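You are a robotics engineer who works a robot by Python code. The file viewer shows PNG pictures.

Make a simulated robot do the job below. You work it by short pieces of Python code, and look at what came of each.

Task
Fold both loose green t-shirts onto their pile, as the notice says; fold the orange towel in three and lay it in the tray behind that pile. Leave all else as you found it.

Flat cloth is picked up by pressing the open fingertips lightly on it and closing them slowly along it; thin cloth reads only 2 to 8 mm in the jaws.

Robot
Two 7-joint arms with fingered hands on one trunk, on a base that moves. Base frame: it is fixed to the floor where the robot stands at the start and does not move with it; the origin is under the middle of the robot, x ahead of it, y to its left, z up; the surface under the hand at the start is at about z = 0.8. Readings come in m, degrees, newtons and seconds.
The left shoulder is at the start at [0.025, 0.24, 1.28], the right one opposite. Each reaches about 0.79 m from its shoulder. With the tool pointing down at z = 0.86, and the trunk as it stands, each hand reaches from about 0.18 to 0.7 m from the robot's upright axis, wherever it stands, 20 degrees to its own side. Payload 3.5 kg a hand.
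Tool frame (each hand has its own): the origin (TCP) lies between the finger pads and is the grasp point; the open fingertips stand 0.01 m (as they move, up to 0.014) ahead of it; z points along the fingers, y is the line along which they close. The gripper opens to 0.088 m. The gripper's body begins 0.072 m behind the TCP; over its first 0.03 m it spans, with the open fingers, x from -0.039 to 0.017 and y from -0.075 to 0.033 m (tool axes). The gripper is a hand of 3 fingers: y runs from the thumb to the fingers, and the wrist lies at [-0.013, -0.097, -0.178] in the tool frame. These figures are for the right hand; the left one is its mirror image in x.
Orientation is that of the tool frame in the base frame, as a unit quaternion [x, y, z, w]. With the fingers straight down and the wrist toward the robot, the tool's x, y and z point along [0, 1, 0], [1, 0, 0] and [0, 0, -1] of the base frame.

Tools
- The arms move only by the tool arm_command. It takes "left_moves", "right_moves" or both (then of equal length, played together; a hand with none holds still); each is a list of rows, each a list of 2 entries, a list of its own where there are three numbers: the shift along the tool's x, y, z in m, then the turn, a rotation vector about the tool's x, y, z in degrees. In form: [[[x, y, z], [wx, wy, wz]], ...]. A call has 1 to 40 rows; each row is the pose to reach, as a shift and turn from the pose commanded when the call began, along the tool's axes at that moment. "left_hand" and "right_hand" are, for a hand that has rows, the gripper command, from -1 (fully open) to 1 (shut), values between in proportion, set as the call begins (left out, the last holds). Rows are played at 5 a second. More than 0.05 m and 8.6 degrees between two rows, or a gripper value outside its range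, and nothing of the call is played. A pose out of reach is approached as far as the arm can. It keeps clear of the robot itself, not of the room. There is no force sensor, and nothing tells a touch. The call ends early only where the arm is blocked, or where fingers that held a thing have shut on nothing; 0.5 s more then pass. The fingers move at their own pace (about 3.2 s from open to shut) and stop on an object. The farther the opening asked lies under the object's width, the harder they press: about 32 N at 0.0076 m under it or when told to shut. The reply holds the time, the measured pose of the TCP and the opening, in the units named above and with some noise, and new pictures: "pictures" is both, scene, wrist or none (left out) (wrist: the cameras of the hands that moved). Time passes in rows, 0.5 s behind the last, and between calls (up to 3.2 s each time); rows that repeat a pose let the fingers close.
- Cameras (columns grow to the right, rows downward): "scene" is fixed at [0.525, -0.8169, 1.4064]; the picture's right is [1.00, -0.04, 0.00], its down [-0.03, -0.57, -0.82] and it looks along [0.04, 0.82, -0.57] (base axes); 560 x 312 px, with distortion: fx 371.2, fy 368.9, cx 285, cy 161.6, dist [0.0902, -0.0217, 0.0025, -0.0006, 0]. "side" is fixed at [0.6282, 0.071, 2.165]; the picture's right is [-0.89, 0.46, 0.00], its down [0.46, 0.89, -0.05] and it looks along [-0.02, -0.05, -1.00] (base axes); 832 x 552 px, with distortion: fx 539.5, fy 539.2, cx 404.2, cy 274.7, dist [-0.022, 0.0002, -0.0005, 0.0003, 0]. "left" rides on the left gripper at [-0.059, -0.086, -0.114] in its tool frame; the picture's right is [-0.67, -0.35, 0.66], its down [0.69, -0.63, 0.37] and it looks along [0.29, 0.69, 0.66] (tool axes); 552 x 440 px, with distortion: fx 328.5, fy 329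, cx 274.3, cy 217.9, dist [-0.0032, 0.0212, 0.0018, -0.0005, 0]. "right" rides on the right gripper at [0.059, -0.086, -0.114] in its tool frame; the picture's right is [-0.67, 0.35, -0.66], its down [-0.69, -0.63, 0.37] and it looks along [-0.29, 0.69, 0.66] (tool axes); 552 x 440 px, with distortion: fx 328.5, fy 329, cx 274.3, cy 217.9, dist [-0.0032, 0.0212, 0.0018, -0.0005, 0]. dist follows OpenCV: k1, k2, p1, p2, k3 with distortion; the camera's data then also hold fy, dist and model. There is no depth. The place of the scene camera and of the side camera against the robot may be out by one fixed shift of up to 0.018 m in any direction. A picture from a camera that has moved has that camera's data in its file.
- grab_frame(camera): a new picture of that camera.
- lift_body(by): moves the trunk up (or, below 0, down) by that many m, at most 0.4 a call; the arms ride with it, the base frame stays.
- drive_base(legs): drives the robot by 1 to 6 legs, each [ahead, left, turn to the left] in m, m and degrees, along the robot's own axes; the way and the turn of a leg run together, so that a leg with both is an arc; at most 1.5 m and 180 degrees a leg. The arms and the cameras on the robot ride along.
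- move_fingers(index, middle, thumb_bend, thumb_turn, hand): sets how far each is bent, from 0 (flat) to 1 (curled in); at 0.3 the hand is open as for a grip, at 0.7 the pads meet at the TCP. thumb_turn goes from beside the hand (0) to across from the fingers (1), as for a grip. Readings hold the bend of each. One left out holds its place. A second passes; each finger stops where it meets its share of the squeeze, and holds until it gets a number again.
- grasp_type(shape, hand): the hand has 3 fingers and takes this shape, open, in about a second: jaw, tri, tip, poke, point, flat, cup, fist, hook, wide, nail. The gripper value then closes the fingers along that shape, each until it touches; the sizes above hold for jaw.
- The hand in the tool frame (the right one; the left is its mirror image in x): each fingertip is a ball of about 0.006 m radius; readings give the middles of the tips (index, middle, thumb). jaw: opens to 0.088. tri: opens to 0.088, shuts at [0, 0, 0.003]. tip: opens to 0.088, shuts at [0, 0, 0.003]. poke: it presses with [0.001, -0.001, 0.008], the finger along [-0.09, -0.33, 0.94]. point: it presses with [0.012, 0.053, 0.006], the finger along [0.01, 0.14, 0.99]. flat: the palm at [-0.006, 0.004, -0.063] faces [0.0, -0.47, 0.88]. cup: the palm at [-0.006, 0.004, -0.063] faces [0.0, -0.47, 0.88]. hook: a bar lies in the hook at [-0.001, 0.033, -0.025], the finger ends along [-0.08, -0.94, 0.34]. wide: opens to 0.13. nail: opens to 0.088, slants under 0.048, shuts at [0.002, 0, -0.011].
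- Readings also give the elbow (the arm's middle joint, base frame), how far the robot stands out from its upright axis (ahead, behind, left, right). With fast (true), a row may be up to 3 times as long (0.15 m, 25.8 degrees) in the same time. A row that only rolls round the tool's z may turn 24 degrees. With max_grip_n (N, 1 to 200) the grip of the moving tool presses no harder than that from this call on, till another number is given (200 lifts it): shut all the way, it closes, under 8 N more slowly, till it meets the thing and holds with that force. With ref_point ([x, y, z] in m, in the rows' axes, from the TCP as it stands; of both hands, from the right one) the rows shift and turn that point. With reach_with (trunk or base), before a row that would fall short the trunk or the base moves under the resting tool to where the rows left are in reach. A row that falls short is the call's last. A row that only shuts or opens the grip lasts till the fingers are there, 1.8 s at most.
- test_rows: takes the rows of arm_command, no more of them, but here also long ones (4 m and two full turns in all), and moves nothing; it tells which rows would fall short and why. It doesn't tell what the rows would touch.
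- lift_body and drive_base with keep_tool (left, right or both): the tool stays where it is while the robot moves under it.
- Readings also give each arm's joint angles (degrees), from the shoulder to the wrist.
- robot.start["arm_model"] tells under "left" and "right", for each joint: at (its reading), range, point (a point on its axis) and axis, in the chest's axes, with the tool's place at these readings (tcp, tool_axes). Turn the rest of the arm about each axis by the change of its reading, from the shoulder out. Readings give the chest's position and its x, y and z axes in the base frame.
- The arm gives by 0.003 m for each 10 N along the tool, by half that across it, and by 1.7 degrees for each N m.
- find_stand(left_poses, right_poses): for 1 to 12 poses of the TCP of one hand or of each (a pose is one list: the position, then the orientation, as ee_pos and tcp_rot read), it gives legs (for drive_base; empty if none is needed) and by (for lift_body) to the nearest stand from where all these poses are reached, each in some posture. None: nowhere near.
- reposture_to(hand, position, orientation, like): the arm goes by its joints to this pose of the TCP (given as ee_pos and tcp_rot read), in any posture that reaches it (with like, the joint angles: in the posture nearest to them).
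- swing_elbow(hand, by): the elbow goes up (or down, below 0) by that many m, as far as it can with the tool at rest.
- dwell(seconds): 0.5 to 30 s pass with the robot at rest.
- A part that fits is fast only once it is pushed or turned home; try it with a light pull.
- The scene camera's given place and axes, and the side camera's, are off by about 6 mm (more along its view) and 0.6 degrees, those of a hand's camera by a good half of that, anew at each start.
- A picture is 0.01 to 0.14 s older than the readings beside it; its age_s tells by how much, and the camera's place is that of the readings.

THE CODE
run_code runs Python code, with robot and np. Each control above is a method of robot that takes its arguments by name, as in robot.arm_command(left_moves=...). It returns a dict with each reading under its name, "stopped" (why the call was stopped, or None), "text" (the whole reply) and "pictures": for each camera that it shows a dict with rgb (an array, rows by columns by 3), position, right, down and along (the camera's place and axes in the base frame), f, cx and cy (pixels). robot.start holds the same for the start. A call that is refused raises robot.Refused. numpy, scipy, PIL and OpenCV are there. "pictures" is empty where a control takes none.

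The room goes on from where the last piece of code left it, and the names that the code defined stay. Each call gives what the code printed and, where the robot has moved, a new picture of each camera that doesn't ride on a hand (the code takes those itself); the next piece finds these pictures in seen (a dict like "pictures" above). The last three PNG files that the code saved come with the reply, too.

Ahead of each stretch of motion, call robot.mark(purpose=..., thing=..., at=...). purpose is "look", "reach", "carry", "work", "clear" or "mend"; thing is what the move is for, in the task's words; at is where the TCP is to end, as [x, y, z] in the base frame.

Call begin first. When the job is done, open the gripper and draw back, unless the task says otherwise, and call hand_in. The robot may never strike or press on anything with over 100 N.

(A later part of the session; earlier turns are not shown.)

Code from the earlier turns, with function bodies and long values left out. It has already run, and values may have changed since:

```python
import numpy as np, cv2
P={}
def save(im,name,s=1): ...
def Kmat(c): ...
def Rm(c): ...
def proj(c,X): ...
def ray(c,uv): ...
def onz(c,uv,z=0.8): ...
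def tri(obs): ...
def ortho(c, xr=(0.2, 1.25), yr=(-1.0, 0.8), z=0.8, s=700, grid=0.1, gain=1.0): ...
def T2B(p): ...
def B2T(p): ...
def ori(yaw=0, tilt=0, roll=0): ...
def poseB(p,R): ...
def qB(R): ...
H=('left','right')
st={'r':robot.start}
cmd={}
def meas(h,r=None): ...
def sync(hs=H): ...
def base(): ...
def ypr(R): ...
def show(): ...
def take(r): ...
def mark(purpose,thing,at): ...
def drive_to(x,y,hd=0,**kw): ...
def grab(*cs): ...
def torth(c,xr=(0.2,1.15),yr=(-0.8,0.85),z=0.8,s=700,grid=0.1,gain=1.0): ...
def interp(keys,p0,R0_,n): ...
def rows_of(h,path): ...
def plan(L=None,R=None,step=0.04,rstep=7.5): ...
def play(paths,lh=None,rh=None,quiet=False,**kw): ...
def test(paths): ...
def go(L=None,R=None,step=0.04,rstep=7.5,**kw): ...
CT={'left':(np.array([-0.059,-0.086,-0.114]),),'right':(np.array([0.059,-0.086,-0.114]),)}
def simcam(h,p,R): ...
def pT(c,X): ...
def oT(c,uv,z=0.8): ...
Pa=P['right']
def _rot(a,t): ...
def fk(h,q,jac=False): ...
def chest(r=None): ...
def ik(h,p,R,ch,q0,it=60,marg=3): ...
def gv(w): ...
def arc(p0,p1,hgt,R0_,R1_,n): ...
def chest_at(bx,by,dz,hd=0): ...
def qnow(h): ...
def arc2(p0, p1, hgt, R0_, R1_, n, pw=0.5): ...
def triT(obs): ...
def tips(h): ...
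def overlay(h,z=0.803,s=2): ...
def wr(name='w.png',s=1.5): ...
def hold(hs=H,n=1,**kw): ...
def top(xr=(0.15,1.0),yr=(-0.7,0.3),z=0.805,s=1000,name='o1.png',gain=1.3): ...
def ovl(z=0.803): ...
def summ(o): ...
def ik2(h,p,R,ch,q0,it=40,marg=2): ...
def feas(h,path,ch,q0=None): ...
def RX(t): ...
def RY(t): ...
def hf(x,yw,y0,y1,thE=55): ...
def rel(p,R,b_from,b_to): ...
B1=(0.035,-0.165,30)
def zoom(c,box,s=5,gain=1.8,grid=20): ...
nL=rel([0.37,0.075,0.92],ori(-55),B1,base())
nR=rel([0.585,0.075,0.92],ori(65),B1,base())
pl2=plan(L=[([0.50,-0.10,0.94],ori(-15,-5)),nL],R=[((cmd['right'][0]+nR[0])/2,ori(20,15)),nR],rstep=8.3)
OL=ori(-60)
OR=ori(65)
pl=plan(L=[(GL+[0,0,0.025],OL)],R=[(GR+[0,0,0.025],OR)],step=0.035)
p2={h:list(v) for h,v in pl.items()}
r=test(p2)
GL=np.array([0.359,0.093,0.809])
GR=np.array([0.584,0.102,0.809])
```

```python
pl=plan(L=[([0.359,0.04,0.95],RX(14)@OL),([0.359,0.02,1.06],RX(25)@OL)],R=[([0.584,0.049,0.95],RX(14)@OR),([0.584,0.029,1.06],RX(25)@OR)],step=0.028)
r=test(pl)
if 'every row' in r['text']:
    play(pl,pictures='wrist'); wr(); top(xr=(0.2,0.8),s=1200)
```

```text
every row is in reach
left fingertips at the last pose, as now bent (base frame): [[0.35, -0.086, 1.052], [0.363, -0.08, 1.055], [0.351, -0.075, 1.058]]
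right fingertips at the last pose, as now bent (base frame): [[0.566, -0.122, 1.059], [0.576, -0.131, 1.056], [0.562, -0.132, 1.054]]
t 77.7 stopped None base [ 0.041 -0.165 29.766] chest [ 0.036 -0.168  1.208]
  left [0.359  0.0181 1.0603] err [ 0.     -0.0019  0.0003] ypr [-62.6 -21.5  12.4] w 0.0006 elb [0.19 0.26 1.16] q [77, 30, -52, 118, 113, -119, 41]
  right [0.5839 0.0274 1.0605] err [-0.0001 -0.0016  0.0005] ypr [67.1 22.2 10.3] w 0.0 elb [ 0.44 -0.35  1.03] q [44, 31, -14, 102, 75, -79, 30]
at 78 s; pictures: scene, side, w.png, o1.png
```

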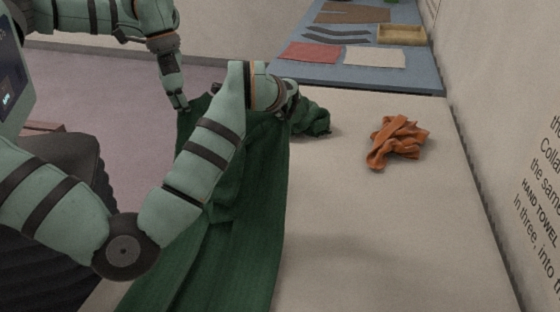

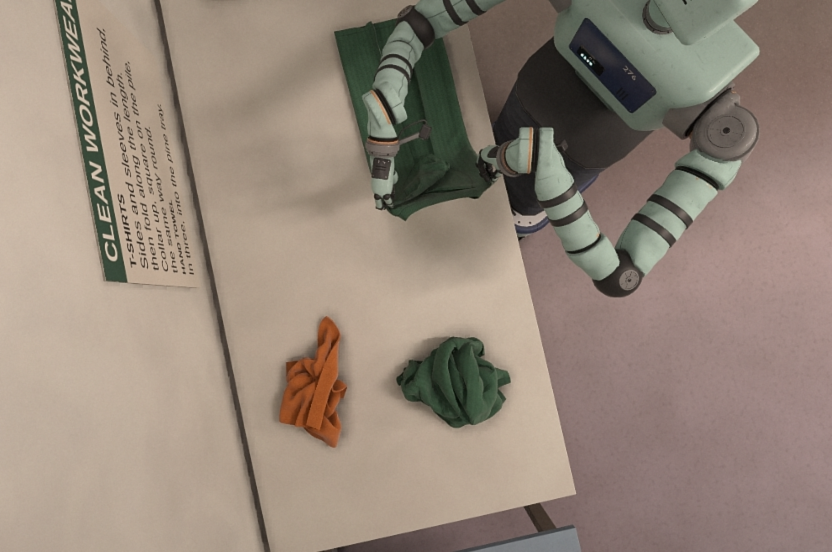

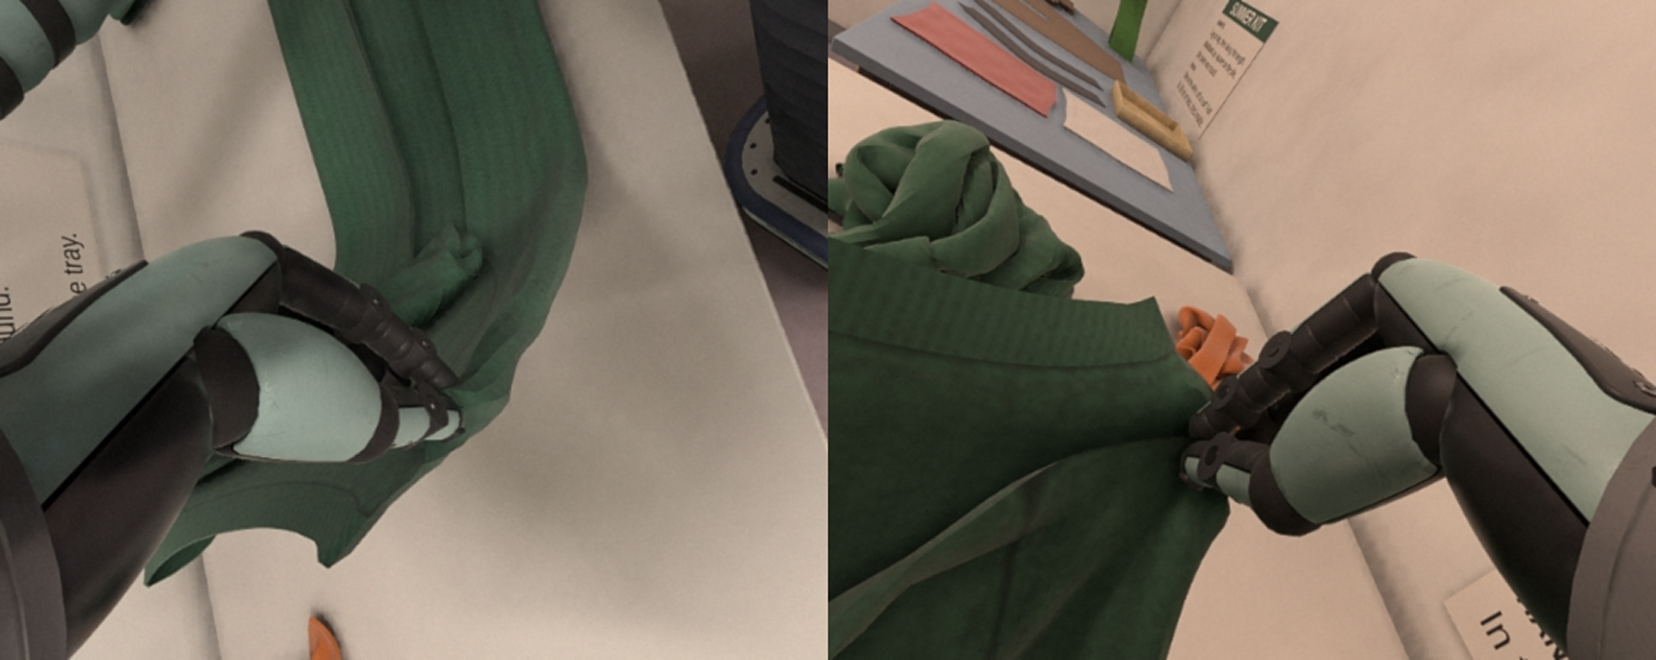

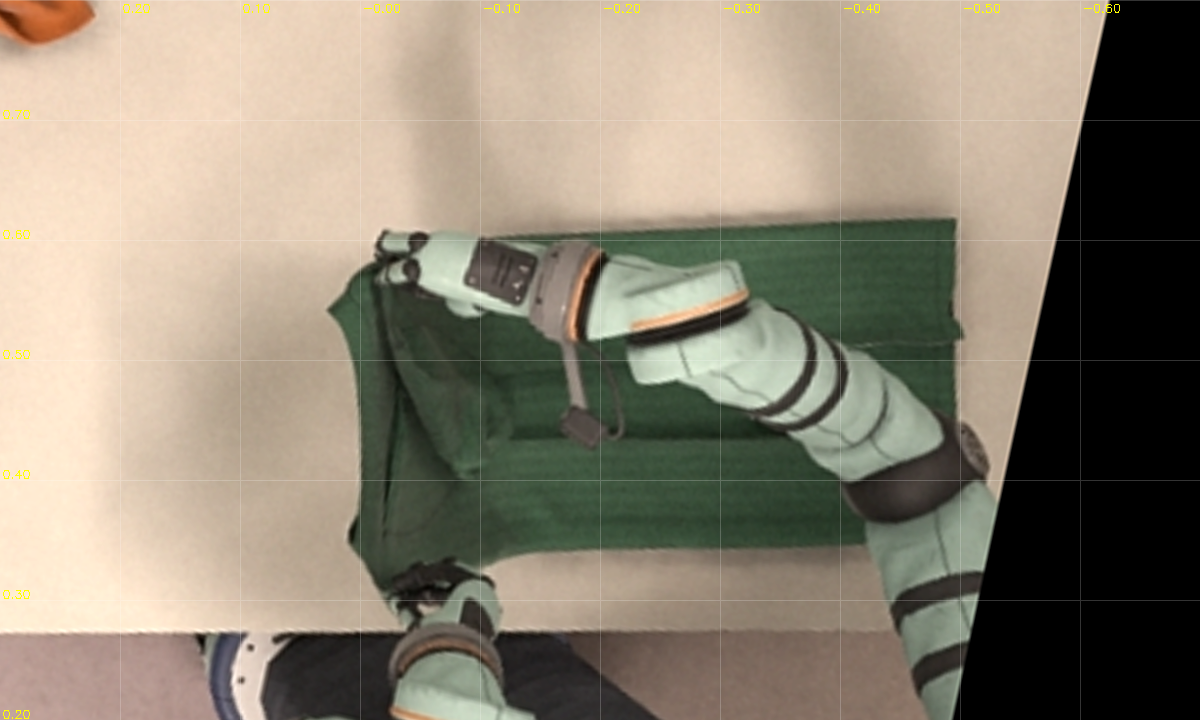

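```python
b=base(); drive_to(0.046,-0.495,b[2]); show()
grab('left','right'); wr(); top(xr=(0.2,0.8),s=1200)
EL=np.array([0.371,-0.484,0.845]);ER=np.array([0.596,-0.476,0.845])
for th in (55,45):
    pl=plan(L=[((cmd['left'][0]+EL)/2+[0,-0.005,0.005],RX(38)@OL),(EL,RX(th)@OL)],R=[((cmd['right'][0]+ER)/2+[0,-0.005,0.005],RX(38)@OR),(ER,RX(th)@OR)],step=0.025)
    r=test(pl)
```

```text
t 80.4 stopped None base [ 0.044 -0.491 29.866] chest [ 0.041 -0.496  1.208]
  left [ 0.3623 -0.3066  1.0604] err [0. 0. 0.] ypr [-62.  -21.5  12.4] w 0.0006 elb [ 0.19 -0.06  1.16] q [77, 30, -52, 118, 113, -119, 41]
  right [ 0.5875 -0.296   1.0602] err [0. 0. 0.] ypr [67.7 22.7 10.3] w 0.0 elb [ 0.45 -0.67  1.03] q [44, 31, -14, 102, 75, -78, 29]
left hand would fall short: row 12 (row 12: the arm would meet the robot's body; short by 0.022 m and 3.0 degrees; no clear posture reaches the last pose from here; it does with the base -0.071 m ahead and -0.071 to the left; it does with the tool turned by [-6.0, -7.0, -12.0] degrees about the base axes; with reach_with the robot looks for a place from which the rows are in reach)
left fingertips at the last pose, as now bent (base frame): [[0.233, -0.569, 0.833], [0.245, -0.566, 0.84], [0.232, -0.563, 0.843]]
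right fingertips at the last pose, as now bent (base frame): [[0.447, -0.611, 0.844], [0.458, -0.618, 0.839], [0.445, -0.617, 0.835]]
every row is in reach
left fingertips at the last pose, as now bent (base frame): [[0.232, -0.571, 0.834], [0.245, -0.567, 0.839], [0.232, -0.563, 0.843]]
right fingertips at the last pose, as now bent (base frame): [[0.447, -0.611, 0.844], [0.457, -0.619, 0.839], [0.444, -0.618, 0.836]]
at 82 s; pictures: scene, side, w.png, o1.png
```

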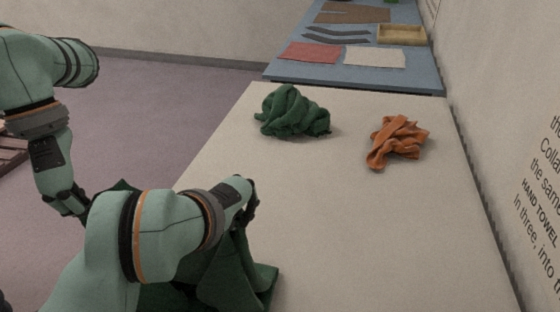

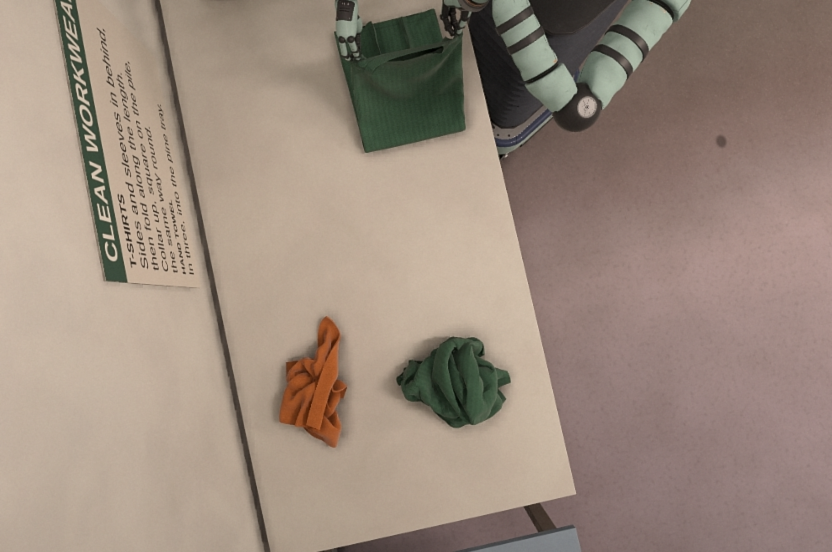

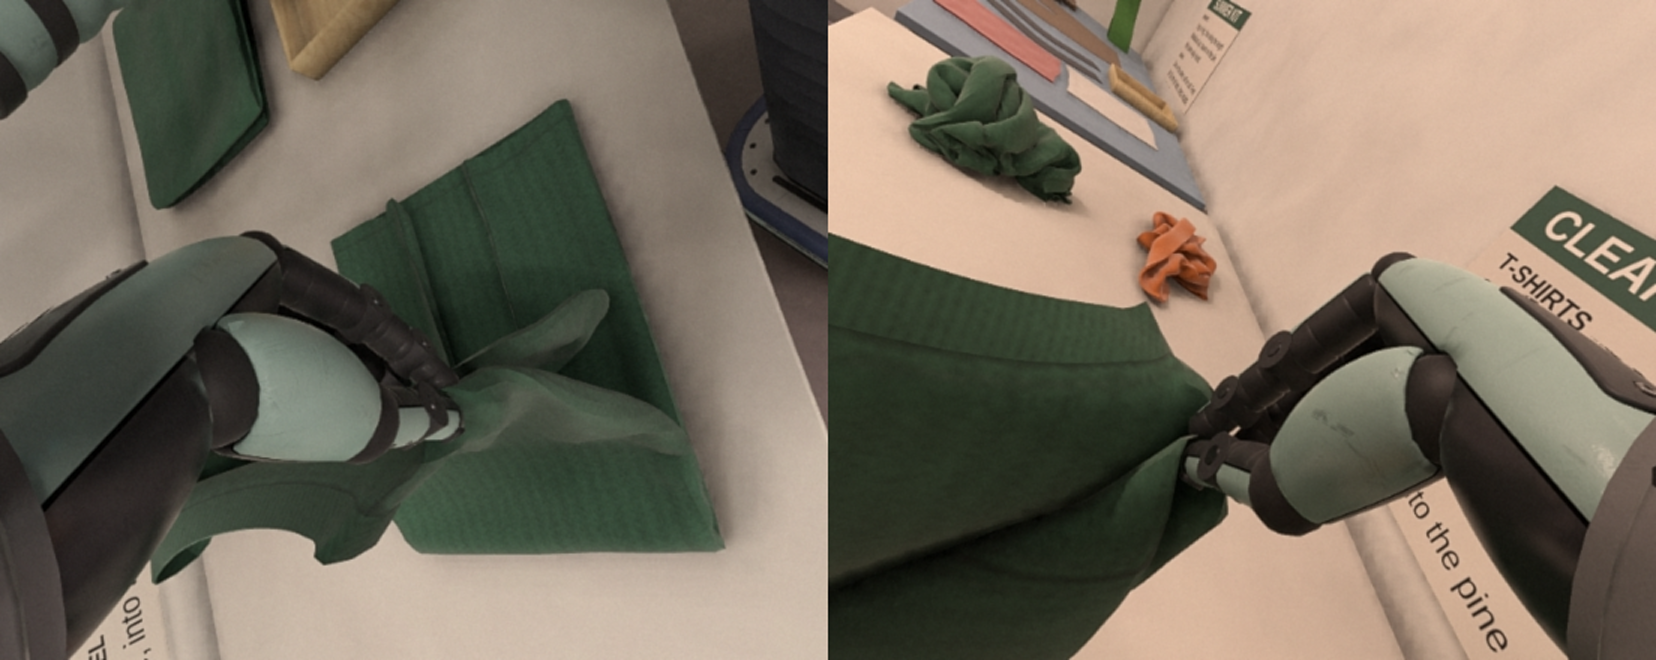

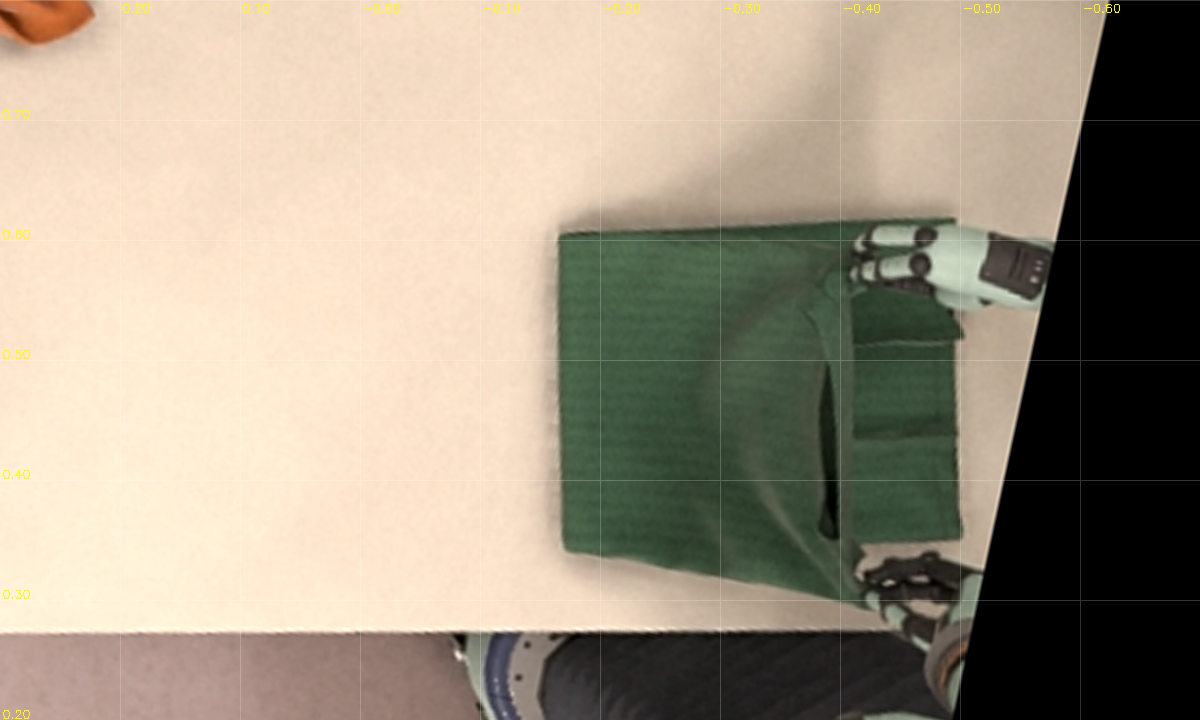

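```python
EL=np.array([0.371,-0.482,0.848]);ER=np.array([0.597,-0.476,0.848])
pl=plan(L=[((cmd['left'][0]+EL)/2+[0,-0.008,0.008],RX(42)@OL),(EL,RX(49)@OL)],R=[((cmd['right'][0]+ER)/2+[0,-0.008,0.008],RX(48)@OR),(ER,RX(58)@OR)],step=0.025)
r=test(pl)
if 'every row' in r['text']:
    play(pl,pictures='wrist'); wr(); top(xr=(0.2,0.8),s=1200)
```

```text
every row is in reach
left fingertips at the last pose, as now bent (base frame): [[0.233, -0.568, 0.837], [0.245, -0.565, 0.843], [0.233, -0.561, 0.846]]
right fingertips at the last pose, as now bent (base frame): [[0.448, -0.611, 0.847], [0.459, -0.618, 0.842], [0.446, -0.617, 0.838]]
t 85.5 stopped stopped in row 12 (right hand): the arm was blocked; the commanded pose is now the measured one base [ 0.044 -0.491 29.866] chest [ 0.039 -0.497  1.209]
  left [ 0.3691 -0.4706  0.8634] err [-0.0019  0.0114  0.0154] ypr [-69.  -40.5  21.7] w 0.0003 elb [ 0.25 -0.27  1.11] q [80, -12, -89, 80, 87, -111, 50]
  right [ 0.5959 -0.4647  0.8661] err [-0.0011  0.0113  0.0181] ypr [75.7 49.7 20.4] w 0.0 elb [ 0.29 -0.74  0.93] q [9, 19, 12, 79, 129, -67, -55]
!! t: 85.5
left_ee_pos: [0.2341, -0.5504, 0.8634]
left_tcp_rot: [0.904, 0.118, 0.155, -0.379]
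left_grip_width: 0.0003
left_shape: jaw
left_bend: [0.65, 0.67, 0.7, 1.0]
left_fingertips: [[-0.0063, 0.0127, 0.0025], [0.0087, 0.0092, 0.003], [-0.0015, 0.0013, 0.0012]]
left_joint angles: [80.4, -11.9, -88.9, 79.9, 87.1, -111.1, 49.8]
left_elbow: [0.174, -0.33, 1.113]
right_ee_pos: [0.4546, -0.6036, 0.8661
at 86 s; pictures: scene, side, w.png, o1.png
```

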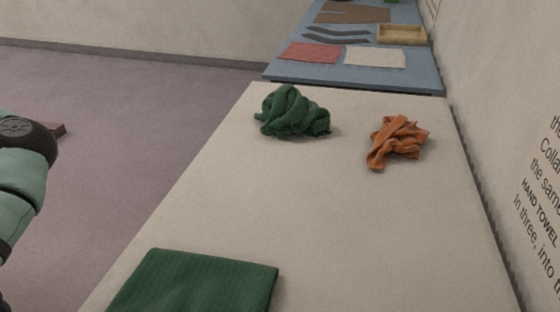

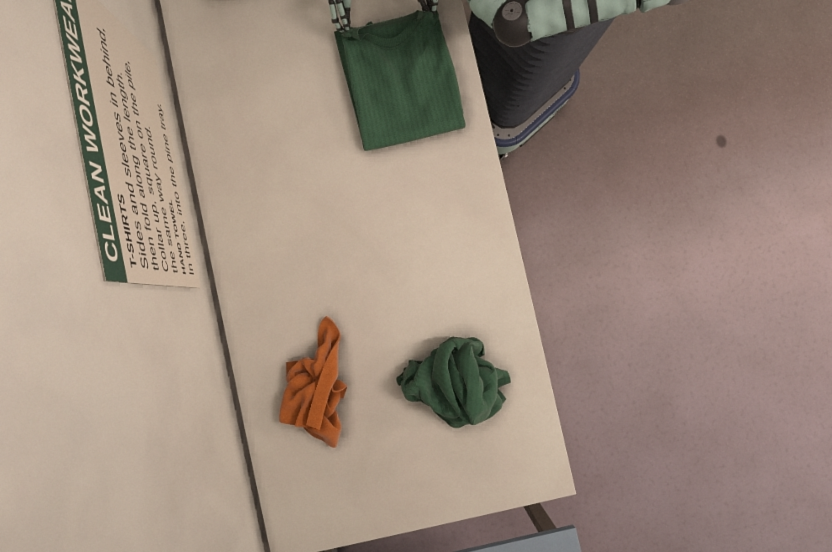

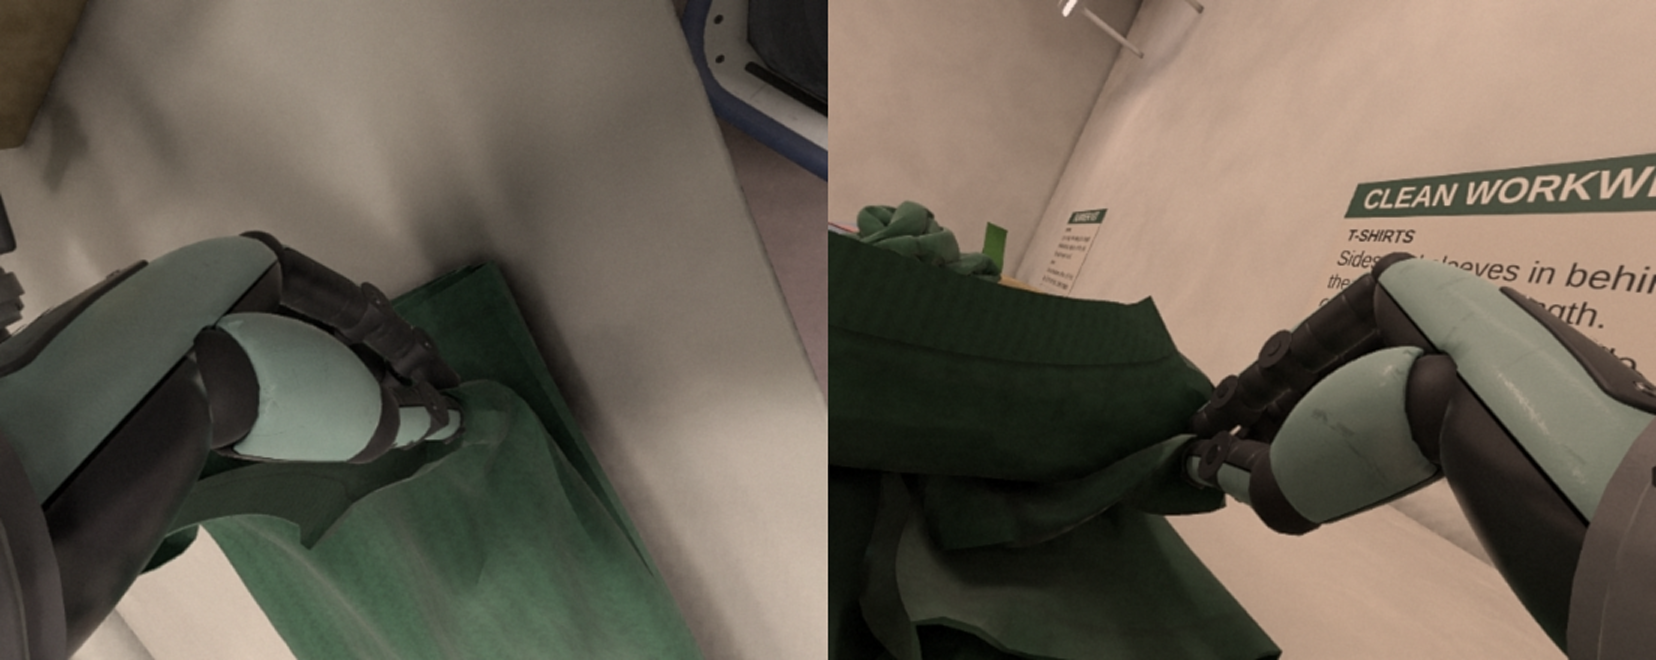

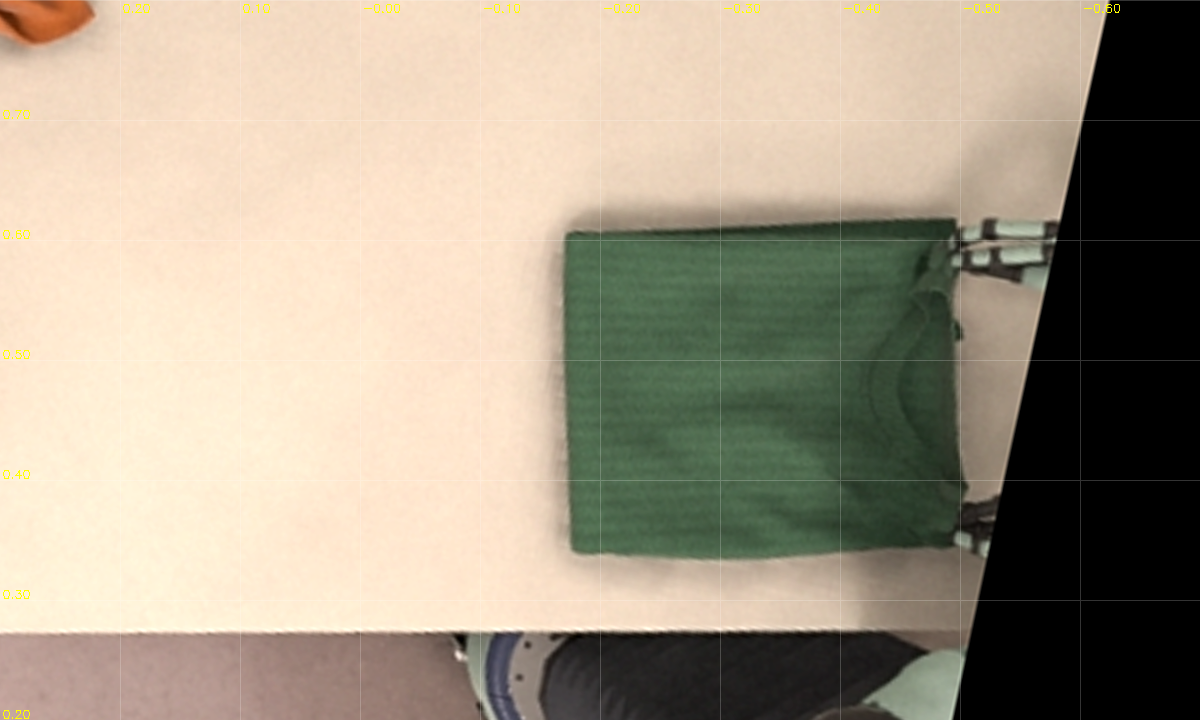

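```python
print(st['r']['text'][-600:])
def joints(h,q=None,ch=None):
    q=qnow(h) if q is None else q; cp,cR=ch or chest(); p,R,pts=fk(h,q); return cp+pts@cR.T
print(joints('right'))
q,e,el=ik2('right',ER,RX(58)@OR,chest(),qnow('right')); print(joints('right',q))
print('tray foot corner seen by left cam',oT(P['left'],(13,98),0.8),oT(P['left'],(52,8),0.8))
B2=(0.04,-0.68,45)
ch=chest_at(B2[0],B2[1],-0.07,B2[2])
for yl in(45,60):
    print(yl,summ(feas('left',[([0.372,-0.48,z],RX(t)@ori(yl)) for z,t in((0.9,0),(0.81,0),(0.95,10),(1.1,25),(1.2,35))],ch)))
for yr in(100,115,130):
    print(yr,summ(feas('right',[([0.602,-0.48,z],RX(t)@ori(yr)) for z,t in((0.9,0),(0.81,0),(0.95,10),(1.1,25),(1.2,35))],ch)))
save(zoom(P['left'],(0,0,200,300),3,1.8),'a.png')
```

```text
.0118, 0.0015]]
right_joint angles: [8.8, 18.9, 12.1, 79.2, 129.1, -67.2, -55.0]
right_elbow: [0.088, -0.794, 0.927]
left joints allow a turn about the tool's z of: [30.0, -20.0]
right joints allow a turn about the tool's z of: [30.0, -190.0]
trunk travel left (down, up): [-0.284, 0.17]
robot x, y, heading: [-0.085, -0.4852, 14.8]
stands out: [0.52, 0.26, 0.32, 0.47]
chest position: [-0.0912, -0.4897, 1.2092]
chest axes: [[0.9623, 0.2602, -0.0788], [-0.261, 0.9654, 0.0008], [0.0762, 0.0198, 0.9969]]
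stopped in row 12 (right hand): the arm was blocked; the commanded pose is now the measured one
[[ 0.1594 -0.6278  1.2071]
 [ 0.1959 -0.6844  1.207 ]
 [ 0.2167 -0.7057  1.1216]
 [ 0.2918 -0.7449  0.9266]
 [ 0.3802 -0.7254  0.8949]
 [ 0.565  -0.6654  0.8863]
 [ 0.579  -0.6122  0.8877]]
[[ 0.1594 -0.6278  1.2071]
 [ 0.1961 -0.6843  1.207 ]
 [ 0.2182 -0.7057  1.122 ]
 [ 0.2964 -0.7452  0.9282]
 [ 0.3825 -0.7297  0.8888]
 [ 0.5677 -0.6763  0.863 ]
 [ 0.5816 -0.6231  0.8652]]
tray foot corner seen by left cam [ 0.6   -0.673  0.8  ] [ 0.4884 -0.6809  0.8   ]
45 101  90 102 x24 x47
60  95  85  96 x38 x57
100  82  71  89  98  98
115  74  62  82  91  91
130  65  50  74  83  84
at 86 s; pictures: a.png
```

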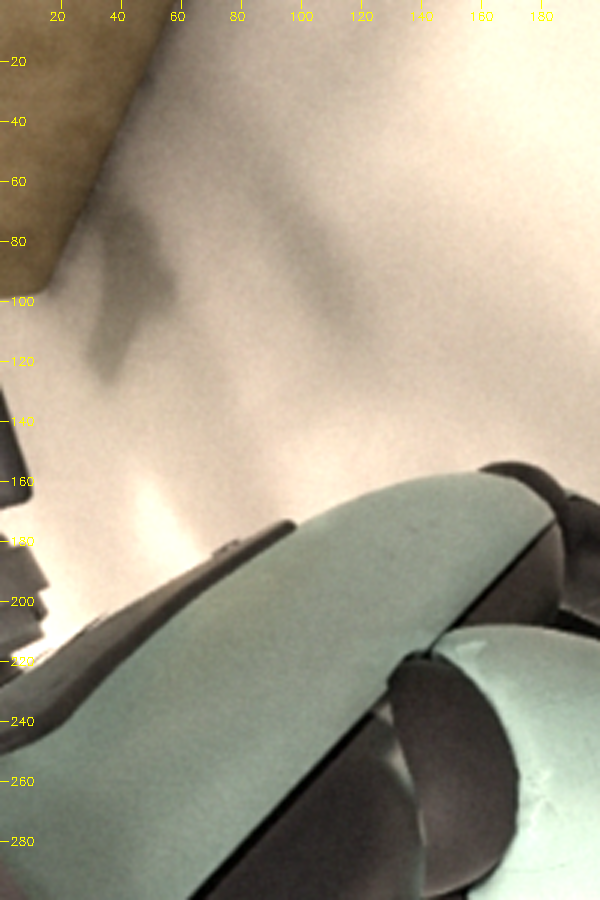

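```python
BOX=[[0.275,1.075,-1.2,0.79,0.80],[0.33,0.62,-1.06,-0.67,0.835],[0.655,0.95,-1.01,-0.66,0.84]]
def clr(p):
    d=1.075-p[0]
    for x0,x1,y0,y1,z in BOX:
        d=min(d,np.linalg.norm([max(x0-p[0],0,p[0]-x1),max(y0-p[1],0,p[1]-y1),max(p[2]-z,0)]))
    return d
def clearance(paths,ch=None,q0=None,verbose=True):
    ch=ch or chest(); ok=True
    for h,path in paths.items():
        q=qnow(h) if q0 is None else q0[h]; m={'elbow':9,'fore':9,'wrist':9,'cam':9}; emax=0
        for p,R in path:
            q,e,el=ik2(h,p,R,ch,q,it=14); J=joints(h,q,ch); emax=max(emax,e)
            w=p+R@np.array([-0.013 if h=='right' else 0.013,-0.097,-0.178])
            m['elbow']=min(m['elbow'],clr(J[3])-0.045)
            m['fore']=min(m['fore'],min(clr(J[3]+(w-J[3])*t) for t in(.25,.5,.75))-0.045)
            m['wrist']=min(m['wrist'],clr(w)-0.052)
            m['cam']=min(m['cam'],clr(p+R@CT[h][0])-0.025)
        if verbose: print(' clear',h,{k:round(float(v),3) for k,v in m.items()},'ikerr',round(emax,4))
        ok&=min(m.values())>0.005
    return ok
def check(paths):
    ok=clearance(paths)
    t=robot.test_rows(**{h+'_moves':rows_of(h,p) for h,p in paths.items()})['text']
    good='every row' in t and 'fall short' not in t
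    if not good: print(t[:t.find('fingertips')])
    return ok and good
pL,pR=cmd['left'][0],cmd['right'][0]
pl=plan(L=[(pL+[0,-0.022,0.012],RX(42)@OL),(pL+[0,-0.03,0.07],RX(20)@ori(-45))],R=[(pR+[0,-0.022,0.012],RX(47)@OR),(pR+[0,-0.03,0.07],RX(20)@ori(70))],step=[0.013,0.03])
check(pl)
```

```text
clear left {'elbow': 0.263, 'fore': 0.227, 'wrist': 0.205, 'cam': 0.156} ikerr 0.0
 clear right {'elbow': 0.059, 'fore': 0.034, 'wrist': 0.021, 'cam': 0.073} ikerr 0.0
at 86 s; pictures: scene, side
```

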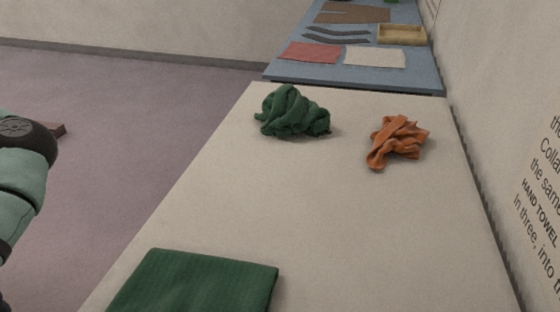

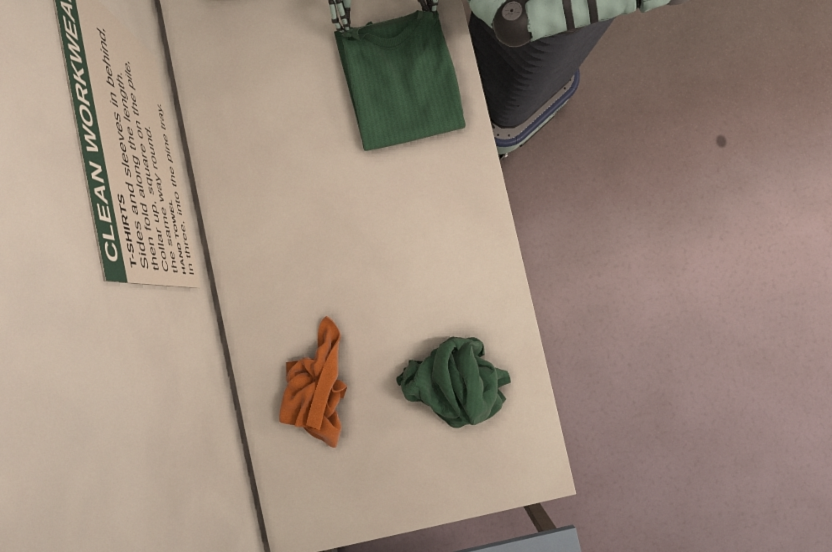

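```python
mark('clear','collar end of the folded t-shirt',pl['left'][-1][0])
hold(lh=gv(0.045),rh=gv(0.045),quiet=True)
play(pl,pictures='wrist'); wr(); top(xr=(0.25,0.7),yr=(-0.62,-0.1),s=2000,z=0.815,gain=1.6)
```

```text
t 89.6 stopped None base [ 0.044 -0.491 29.866] chest [ 0.041 -0.496  1.208]
  left [ 0.3708 -0.4998  0.9341] err [0.0016 0.0008 0.0007] ypr [-46.9 -13.5  14. ] w 0.045 elb [ 0.26 -0.21  1.17] q [89, 3, -84, 102, 79, -90, 69]
  right [ 0.5961 -0.4936  0.9357] err [ 0.0002  0.0011 -0.0004] ypr [71.2 18.3  6.6] w 0.0446 elb [ 0.37 -0.84  1.01] q [13, 49, -3, 106, 96, -66, -6]
at 90 s; pictures: scene, side, w.png, o1.png
```

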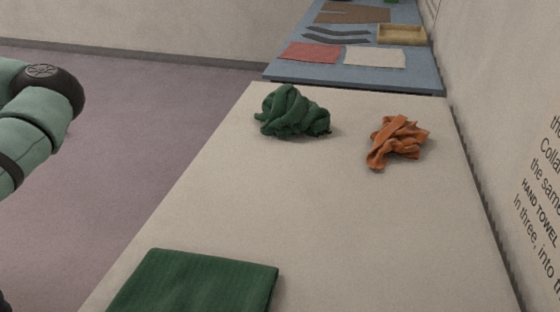

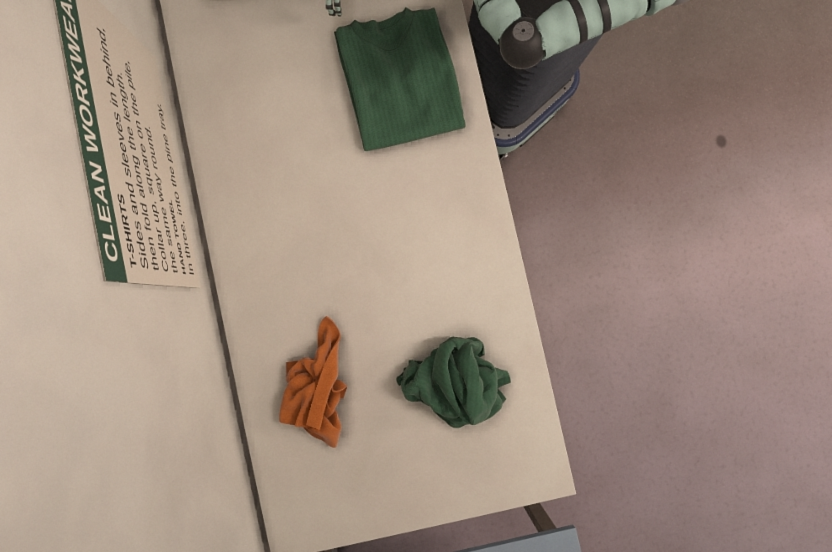

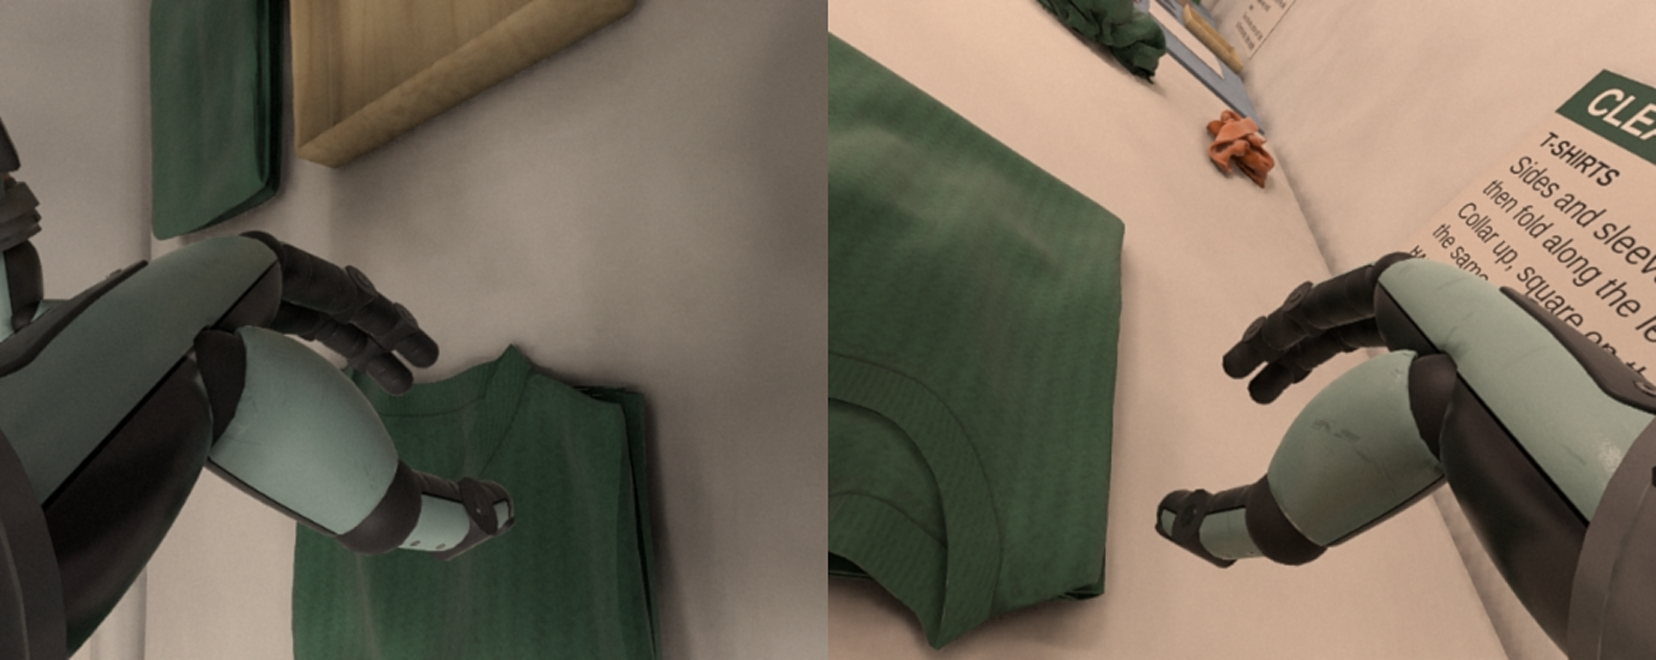

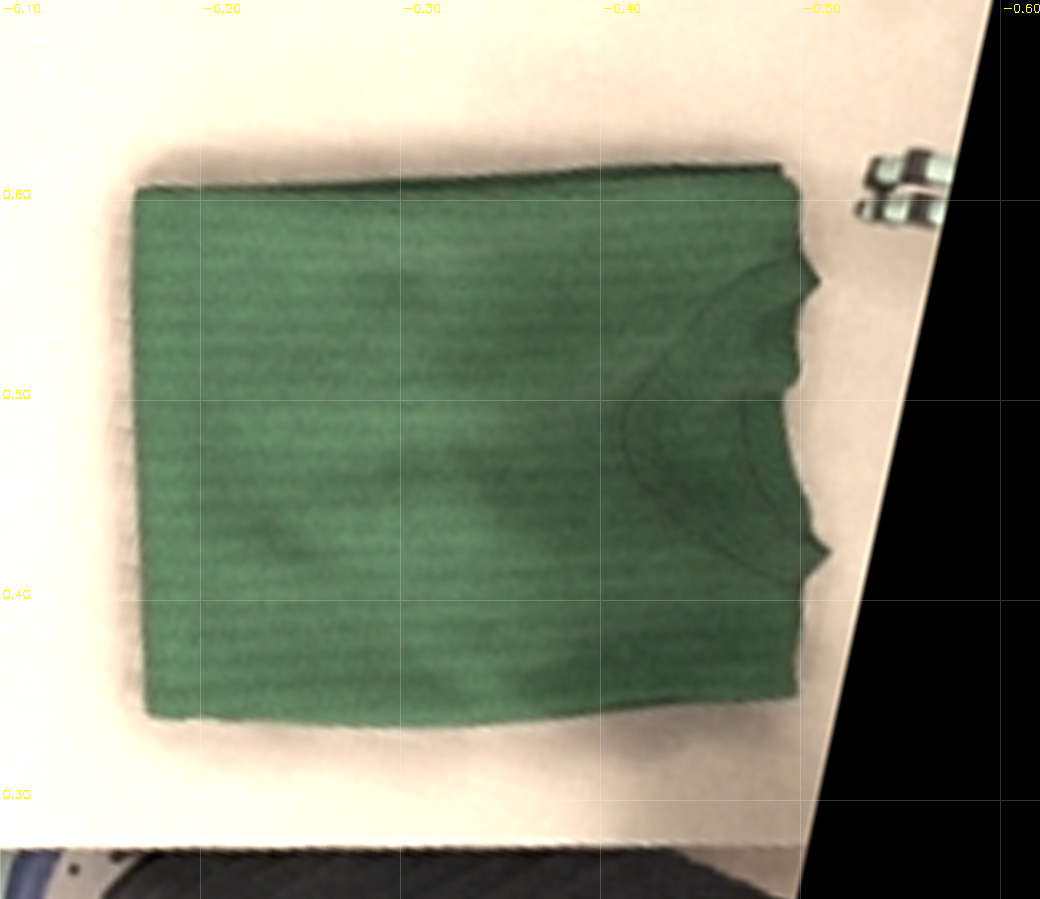

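```python
save(torth(Pa,xr=(-0.8,1.4),yr=(-4.0,-0.6),z=0.0,s=350,grid=0.2,gain=1.4),'o1.png')
save(zoom(Pa,(340,80,552,440),3,1.6),'a.png')
print(oT(Pa,[(268,431),(272,440)],0.0),oT(Pa,(319,422),0),oT(Pa,(352,175),0))
```

```text
[[-0.031  -1.3466  0.    ]
 [-0.0672 -1.3557  0.    ]] [-0.1195 -1.6393  0.    ] [ 1.2338 -2.7435  0.    ]
at 90 s; pictures: o1.png, a.png
```

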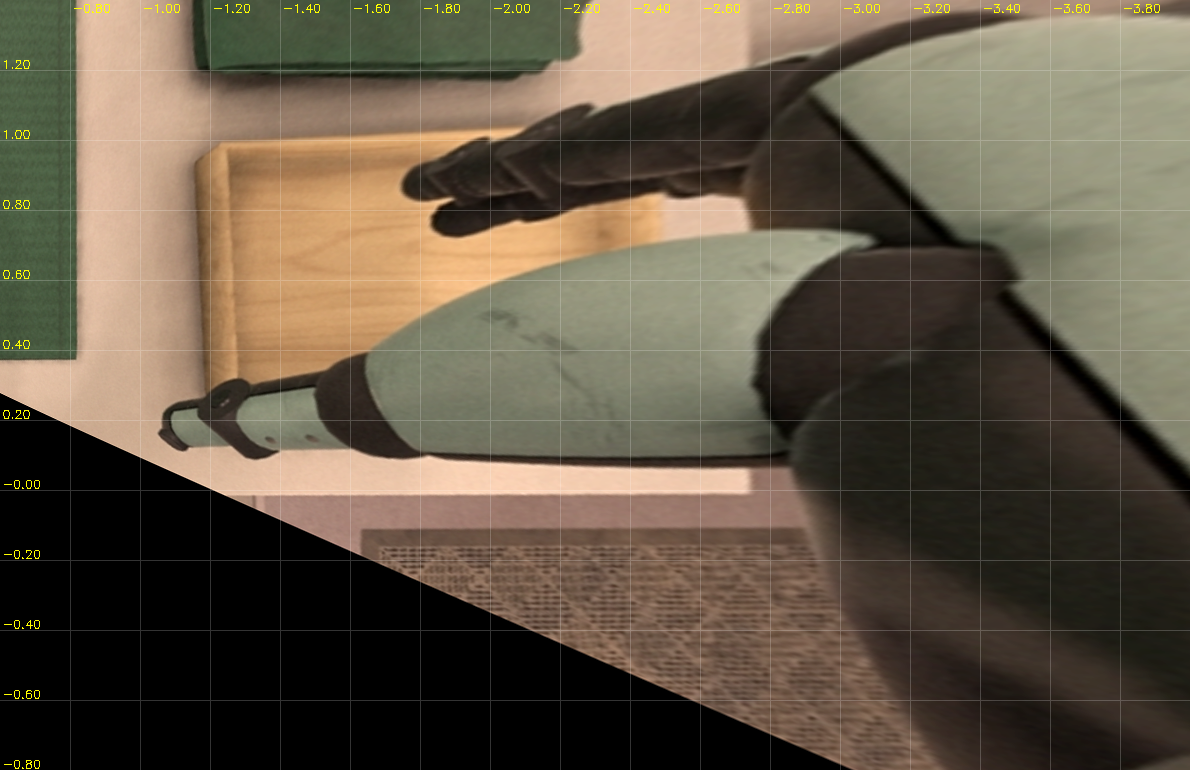

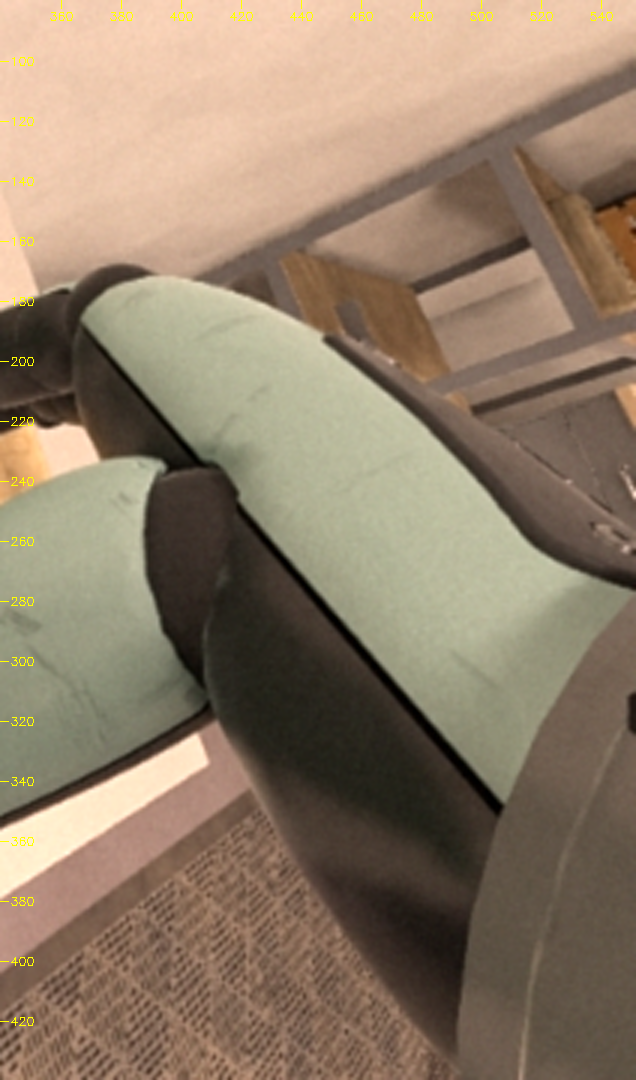

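```python
d=B2T(ray(Pa,(500,122))[0]);o=B2T(Pa['position']);print('shelf upright',o+d*(1.05-o[0])/d[0])
GL=np.array([0.386,-0.481,0.809]);OL=ori(55);GR=np.array([0.596,-0.477,0.809]);OR=ori(112)
B2=(0.04,-0.70,42)
nL=rel(GL+[0,0,0.10],OL,B2,base());nR=rel(GR+[0,0,0.10],OR,B2,base());print(nL[0],nR[0])
pl=plan(L=[nL],R=[nR],rstep=8.3);print(check(pl))
q0={}
for h in H:
    o=feas(h,pl[h],chest(),qnow(h));q0[h]=o[-1][1];print(h,q0[h].round(),o[-1][2])
ch=chest_at(B2[0],B2[1],-0.07,B2[2])
print(summ(feas('left',[(GL+[0,dy,z],RX(t)@OL) for dy,z,t in((0,0.05,0),(0,0,0),(0.04,0.08,5),(0.08,0.16,10),(0.11,0.22,15))],ch,q0['left'])))
print(summ(feas('right',[(GR+[0,dy,z],RX(t)@OR) for dy,z,t in((0,0.05,0),(0,0,0),(0.04,0.08,5),(0.08,0.16,10),(0.11,0.22,15))],ch,q0['right'])))
```

```text
shelf upright [ 1.05   -2.6401  1.0094]
[ 0.4283 -0.3492  0.909 ] [ 0.6345 -0.3895  0.909 ]
 clear left {'elbow': 0.27, 'fore': 0.248, 'wrist': 0.235, 'cam': 0.197} ikerr 0.0
 clear right {'elbow': 0.135, 'fore': 0.149, 'wrist': 0.189, 'cam': 0.182} ikerr 0.0
True
left [  58.    7.  -65.   99.   70. -142.  148.] [ 0.1931 -0.1704  1.0326]
right [ 47.  35. -20.  71. 101. -94. -23.] [ 0.4606 -0.6818  1.0457]
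 94  87  97 103 104
 64  56  61  62  60
at 90 s; pictures: scene, side
```

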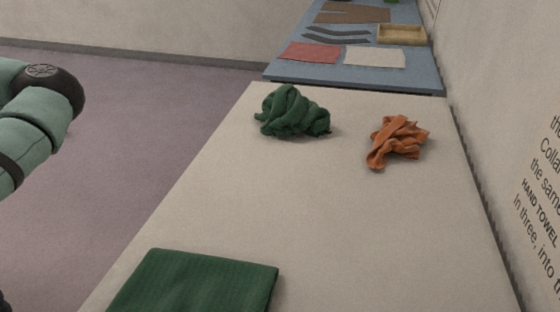

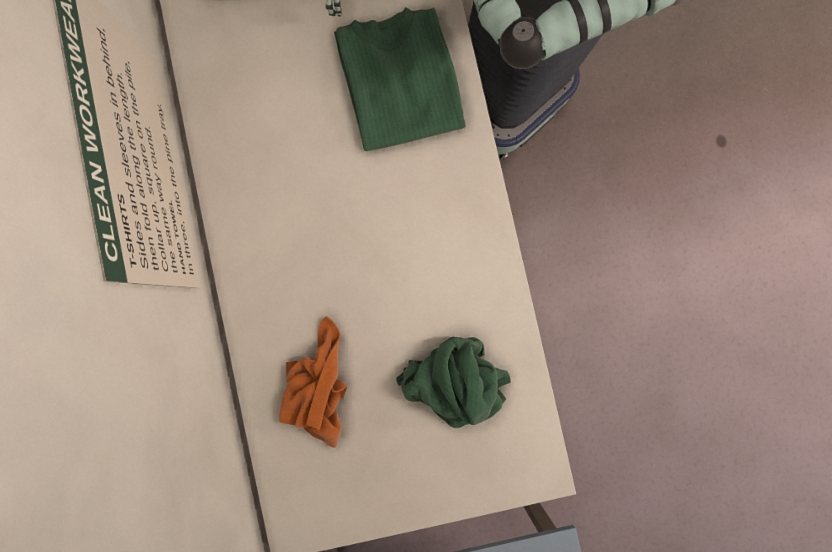

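```python
mark('reach','folded t-shirt, collar-end corners',GL)
play(pl,lh=gv(0.06),rh=gv(0.06))
drive_to(*B2)
pl=plan(L=[(GL+[0,0,0.035],OL)],R=[(GR+[0,0,0.035],OR)],step=0.035)
p2={h:list(v) for h,v in pl.items()};p2['left']+=[(GL,OL)];p2['right']+=[(GR,OR)]
if check(p2):
    play(pl,pictures='wrist'); ovl(0.808)
```

```text
t 92.3 stopped None base [ 0.044 -0.491 29.866] chest [ 0.042 -0.496  1.208]
  left [ 0.4299 -0.3496  0.909 ] err [ 0.0016 -0.0003 -0.    ] ypr [43.   0.1 -0.4] w 0.0608 elb [ 0.24 -0.15  1.16] q [85, 14, -88, 100, 83, -117, 159]
  right [ 0.6345 -0.3892  0.9077] err [-0.      0.0003 -0.0013] ypr [99.9 -0.   0.2] w 0.0592 elb [ 0.47 -0.69  1.06] q [48, 39, -26, 72, 105, -89, -23]
 clear left {'elbow': 0.259, 'fore': 0.164, 'wrist': 0.135, 'cam': 0.097} ikerr 0.0
 clear right {'elbow': 0.145, 'fore': 0.125, 'wrist': 0.125, 'cam': 0.098} ikerr 0.0
t 95.5 stopped None base [ 0.037 -0.7   42.266] chest [ 0.037 -0.703  1.208]
  left [ 0.3853 -0.4811  0.8444] err [-0.0007 -0.0001  0.0004] ypr [54.9 -0.1 -0. ] w 0.0608 elb [ 0.16 -0.33  1.12] q [78, 10, -93, 93, 72, -110, 156]
  right [ 0.5955 -0.4769  0.8439] err [-0.0005  0.0001 -0.0001] ypr [112.3   0.    0. ] w 0.0592 elb [ 0.48 -0.8   1.04] q [45, 34, -26, 64, 100, -83, -34]
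at 96 s; pictures: scene, side, w.png
```

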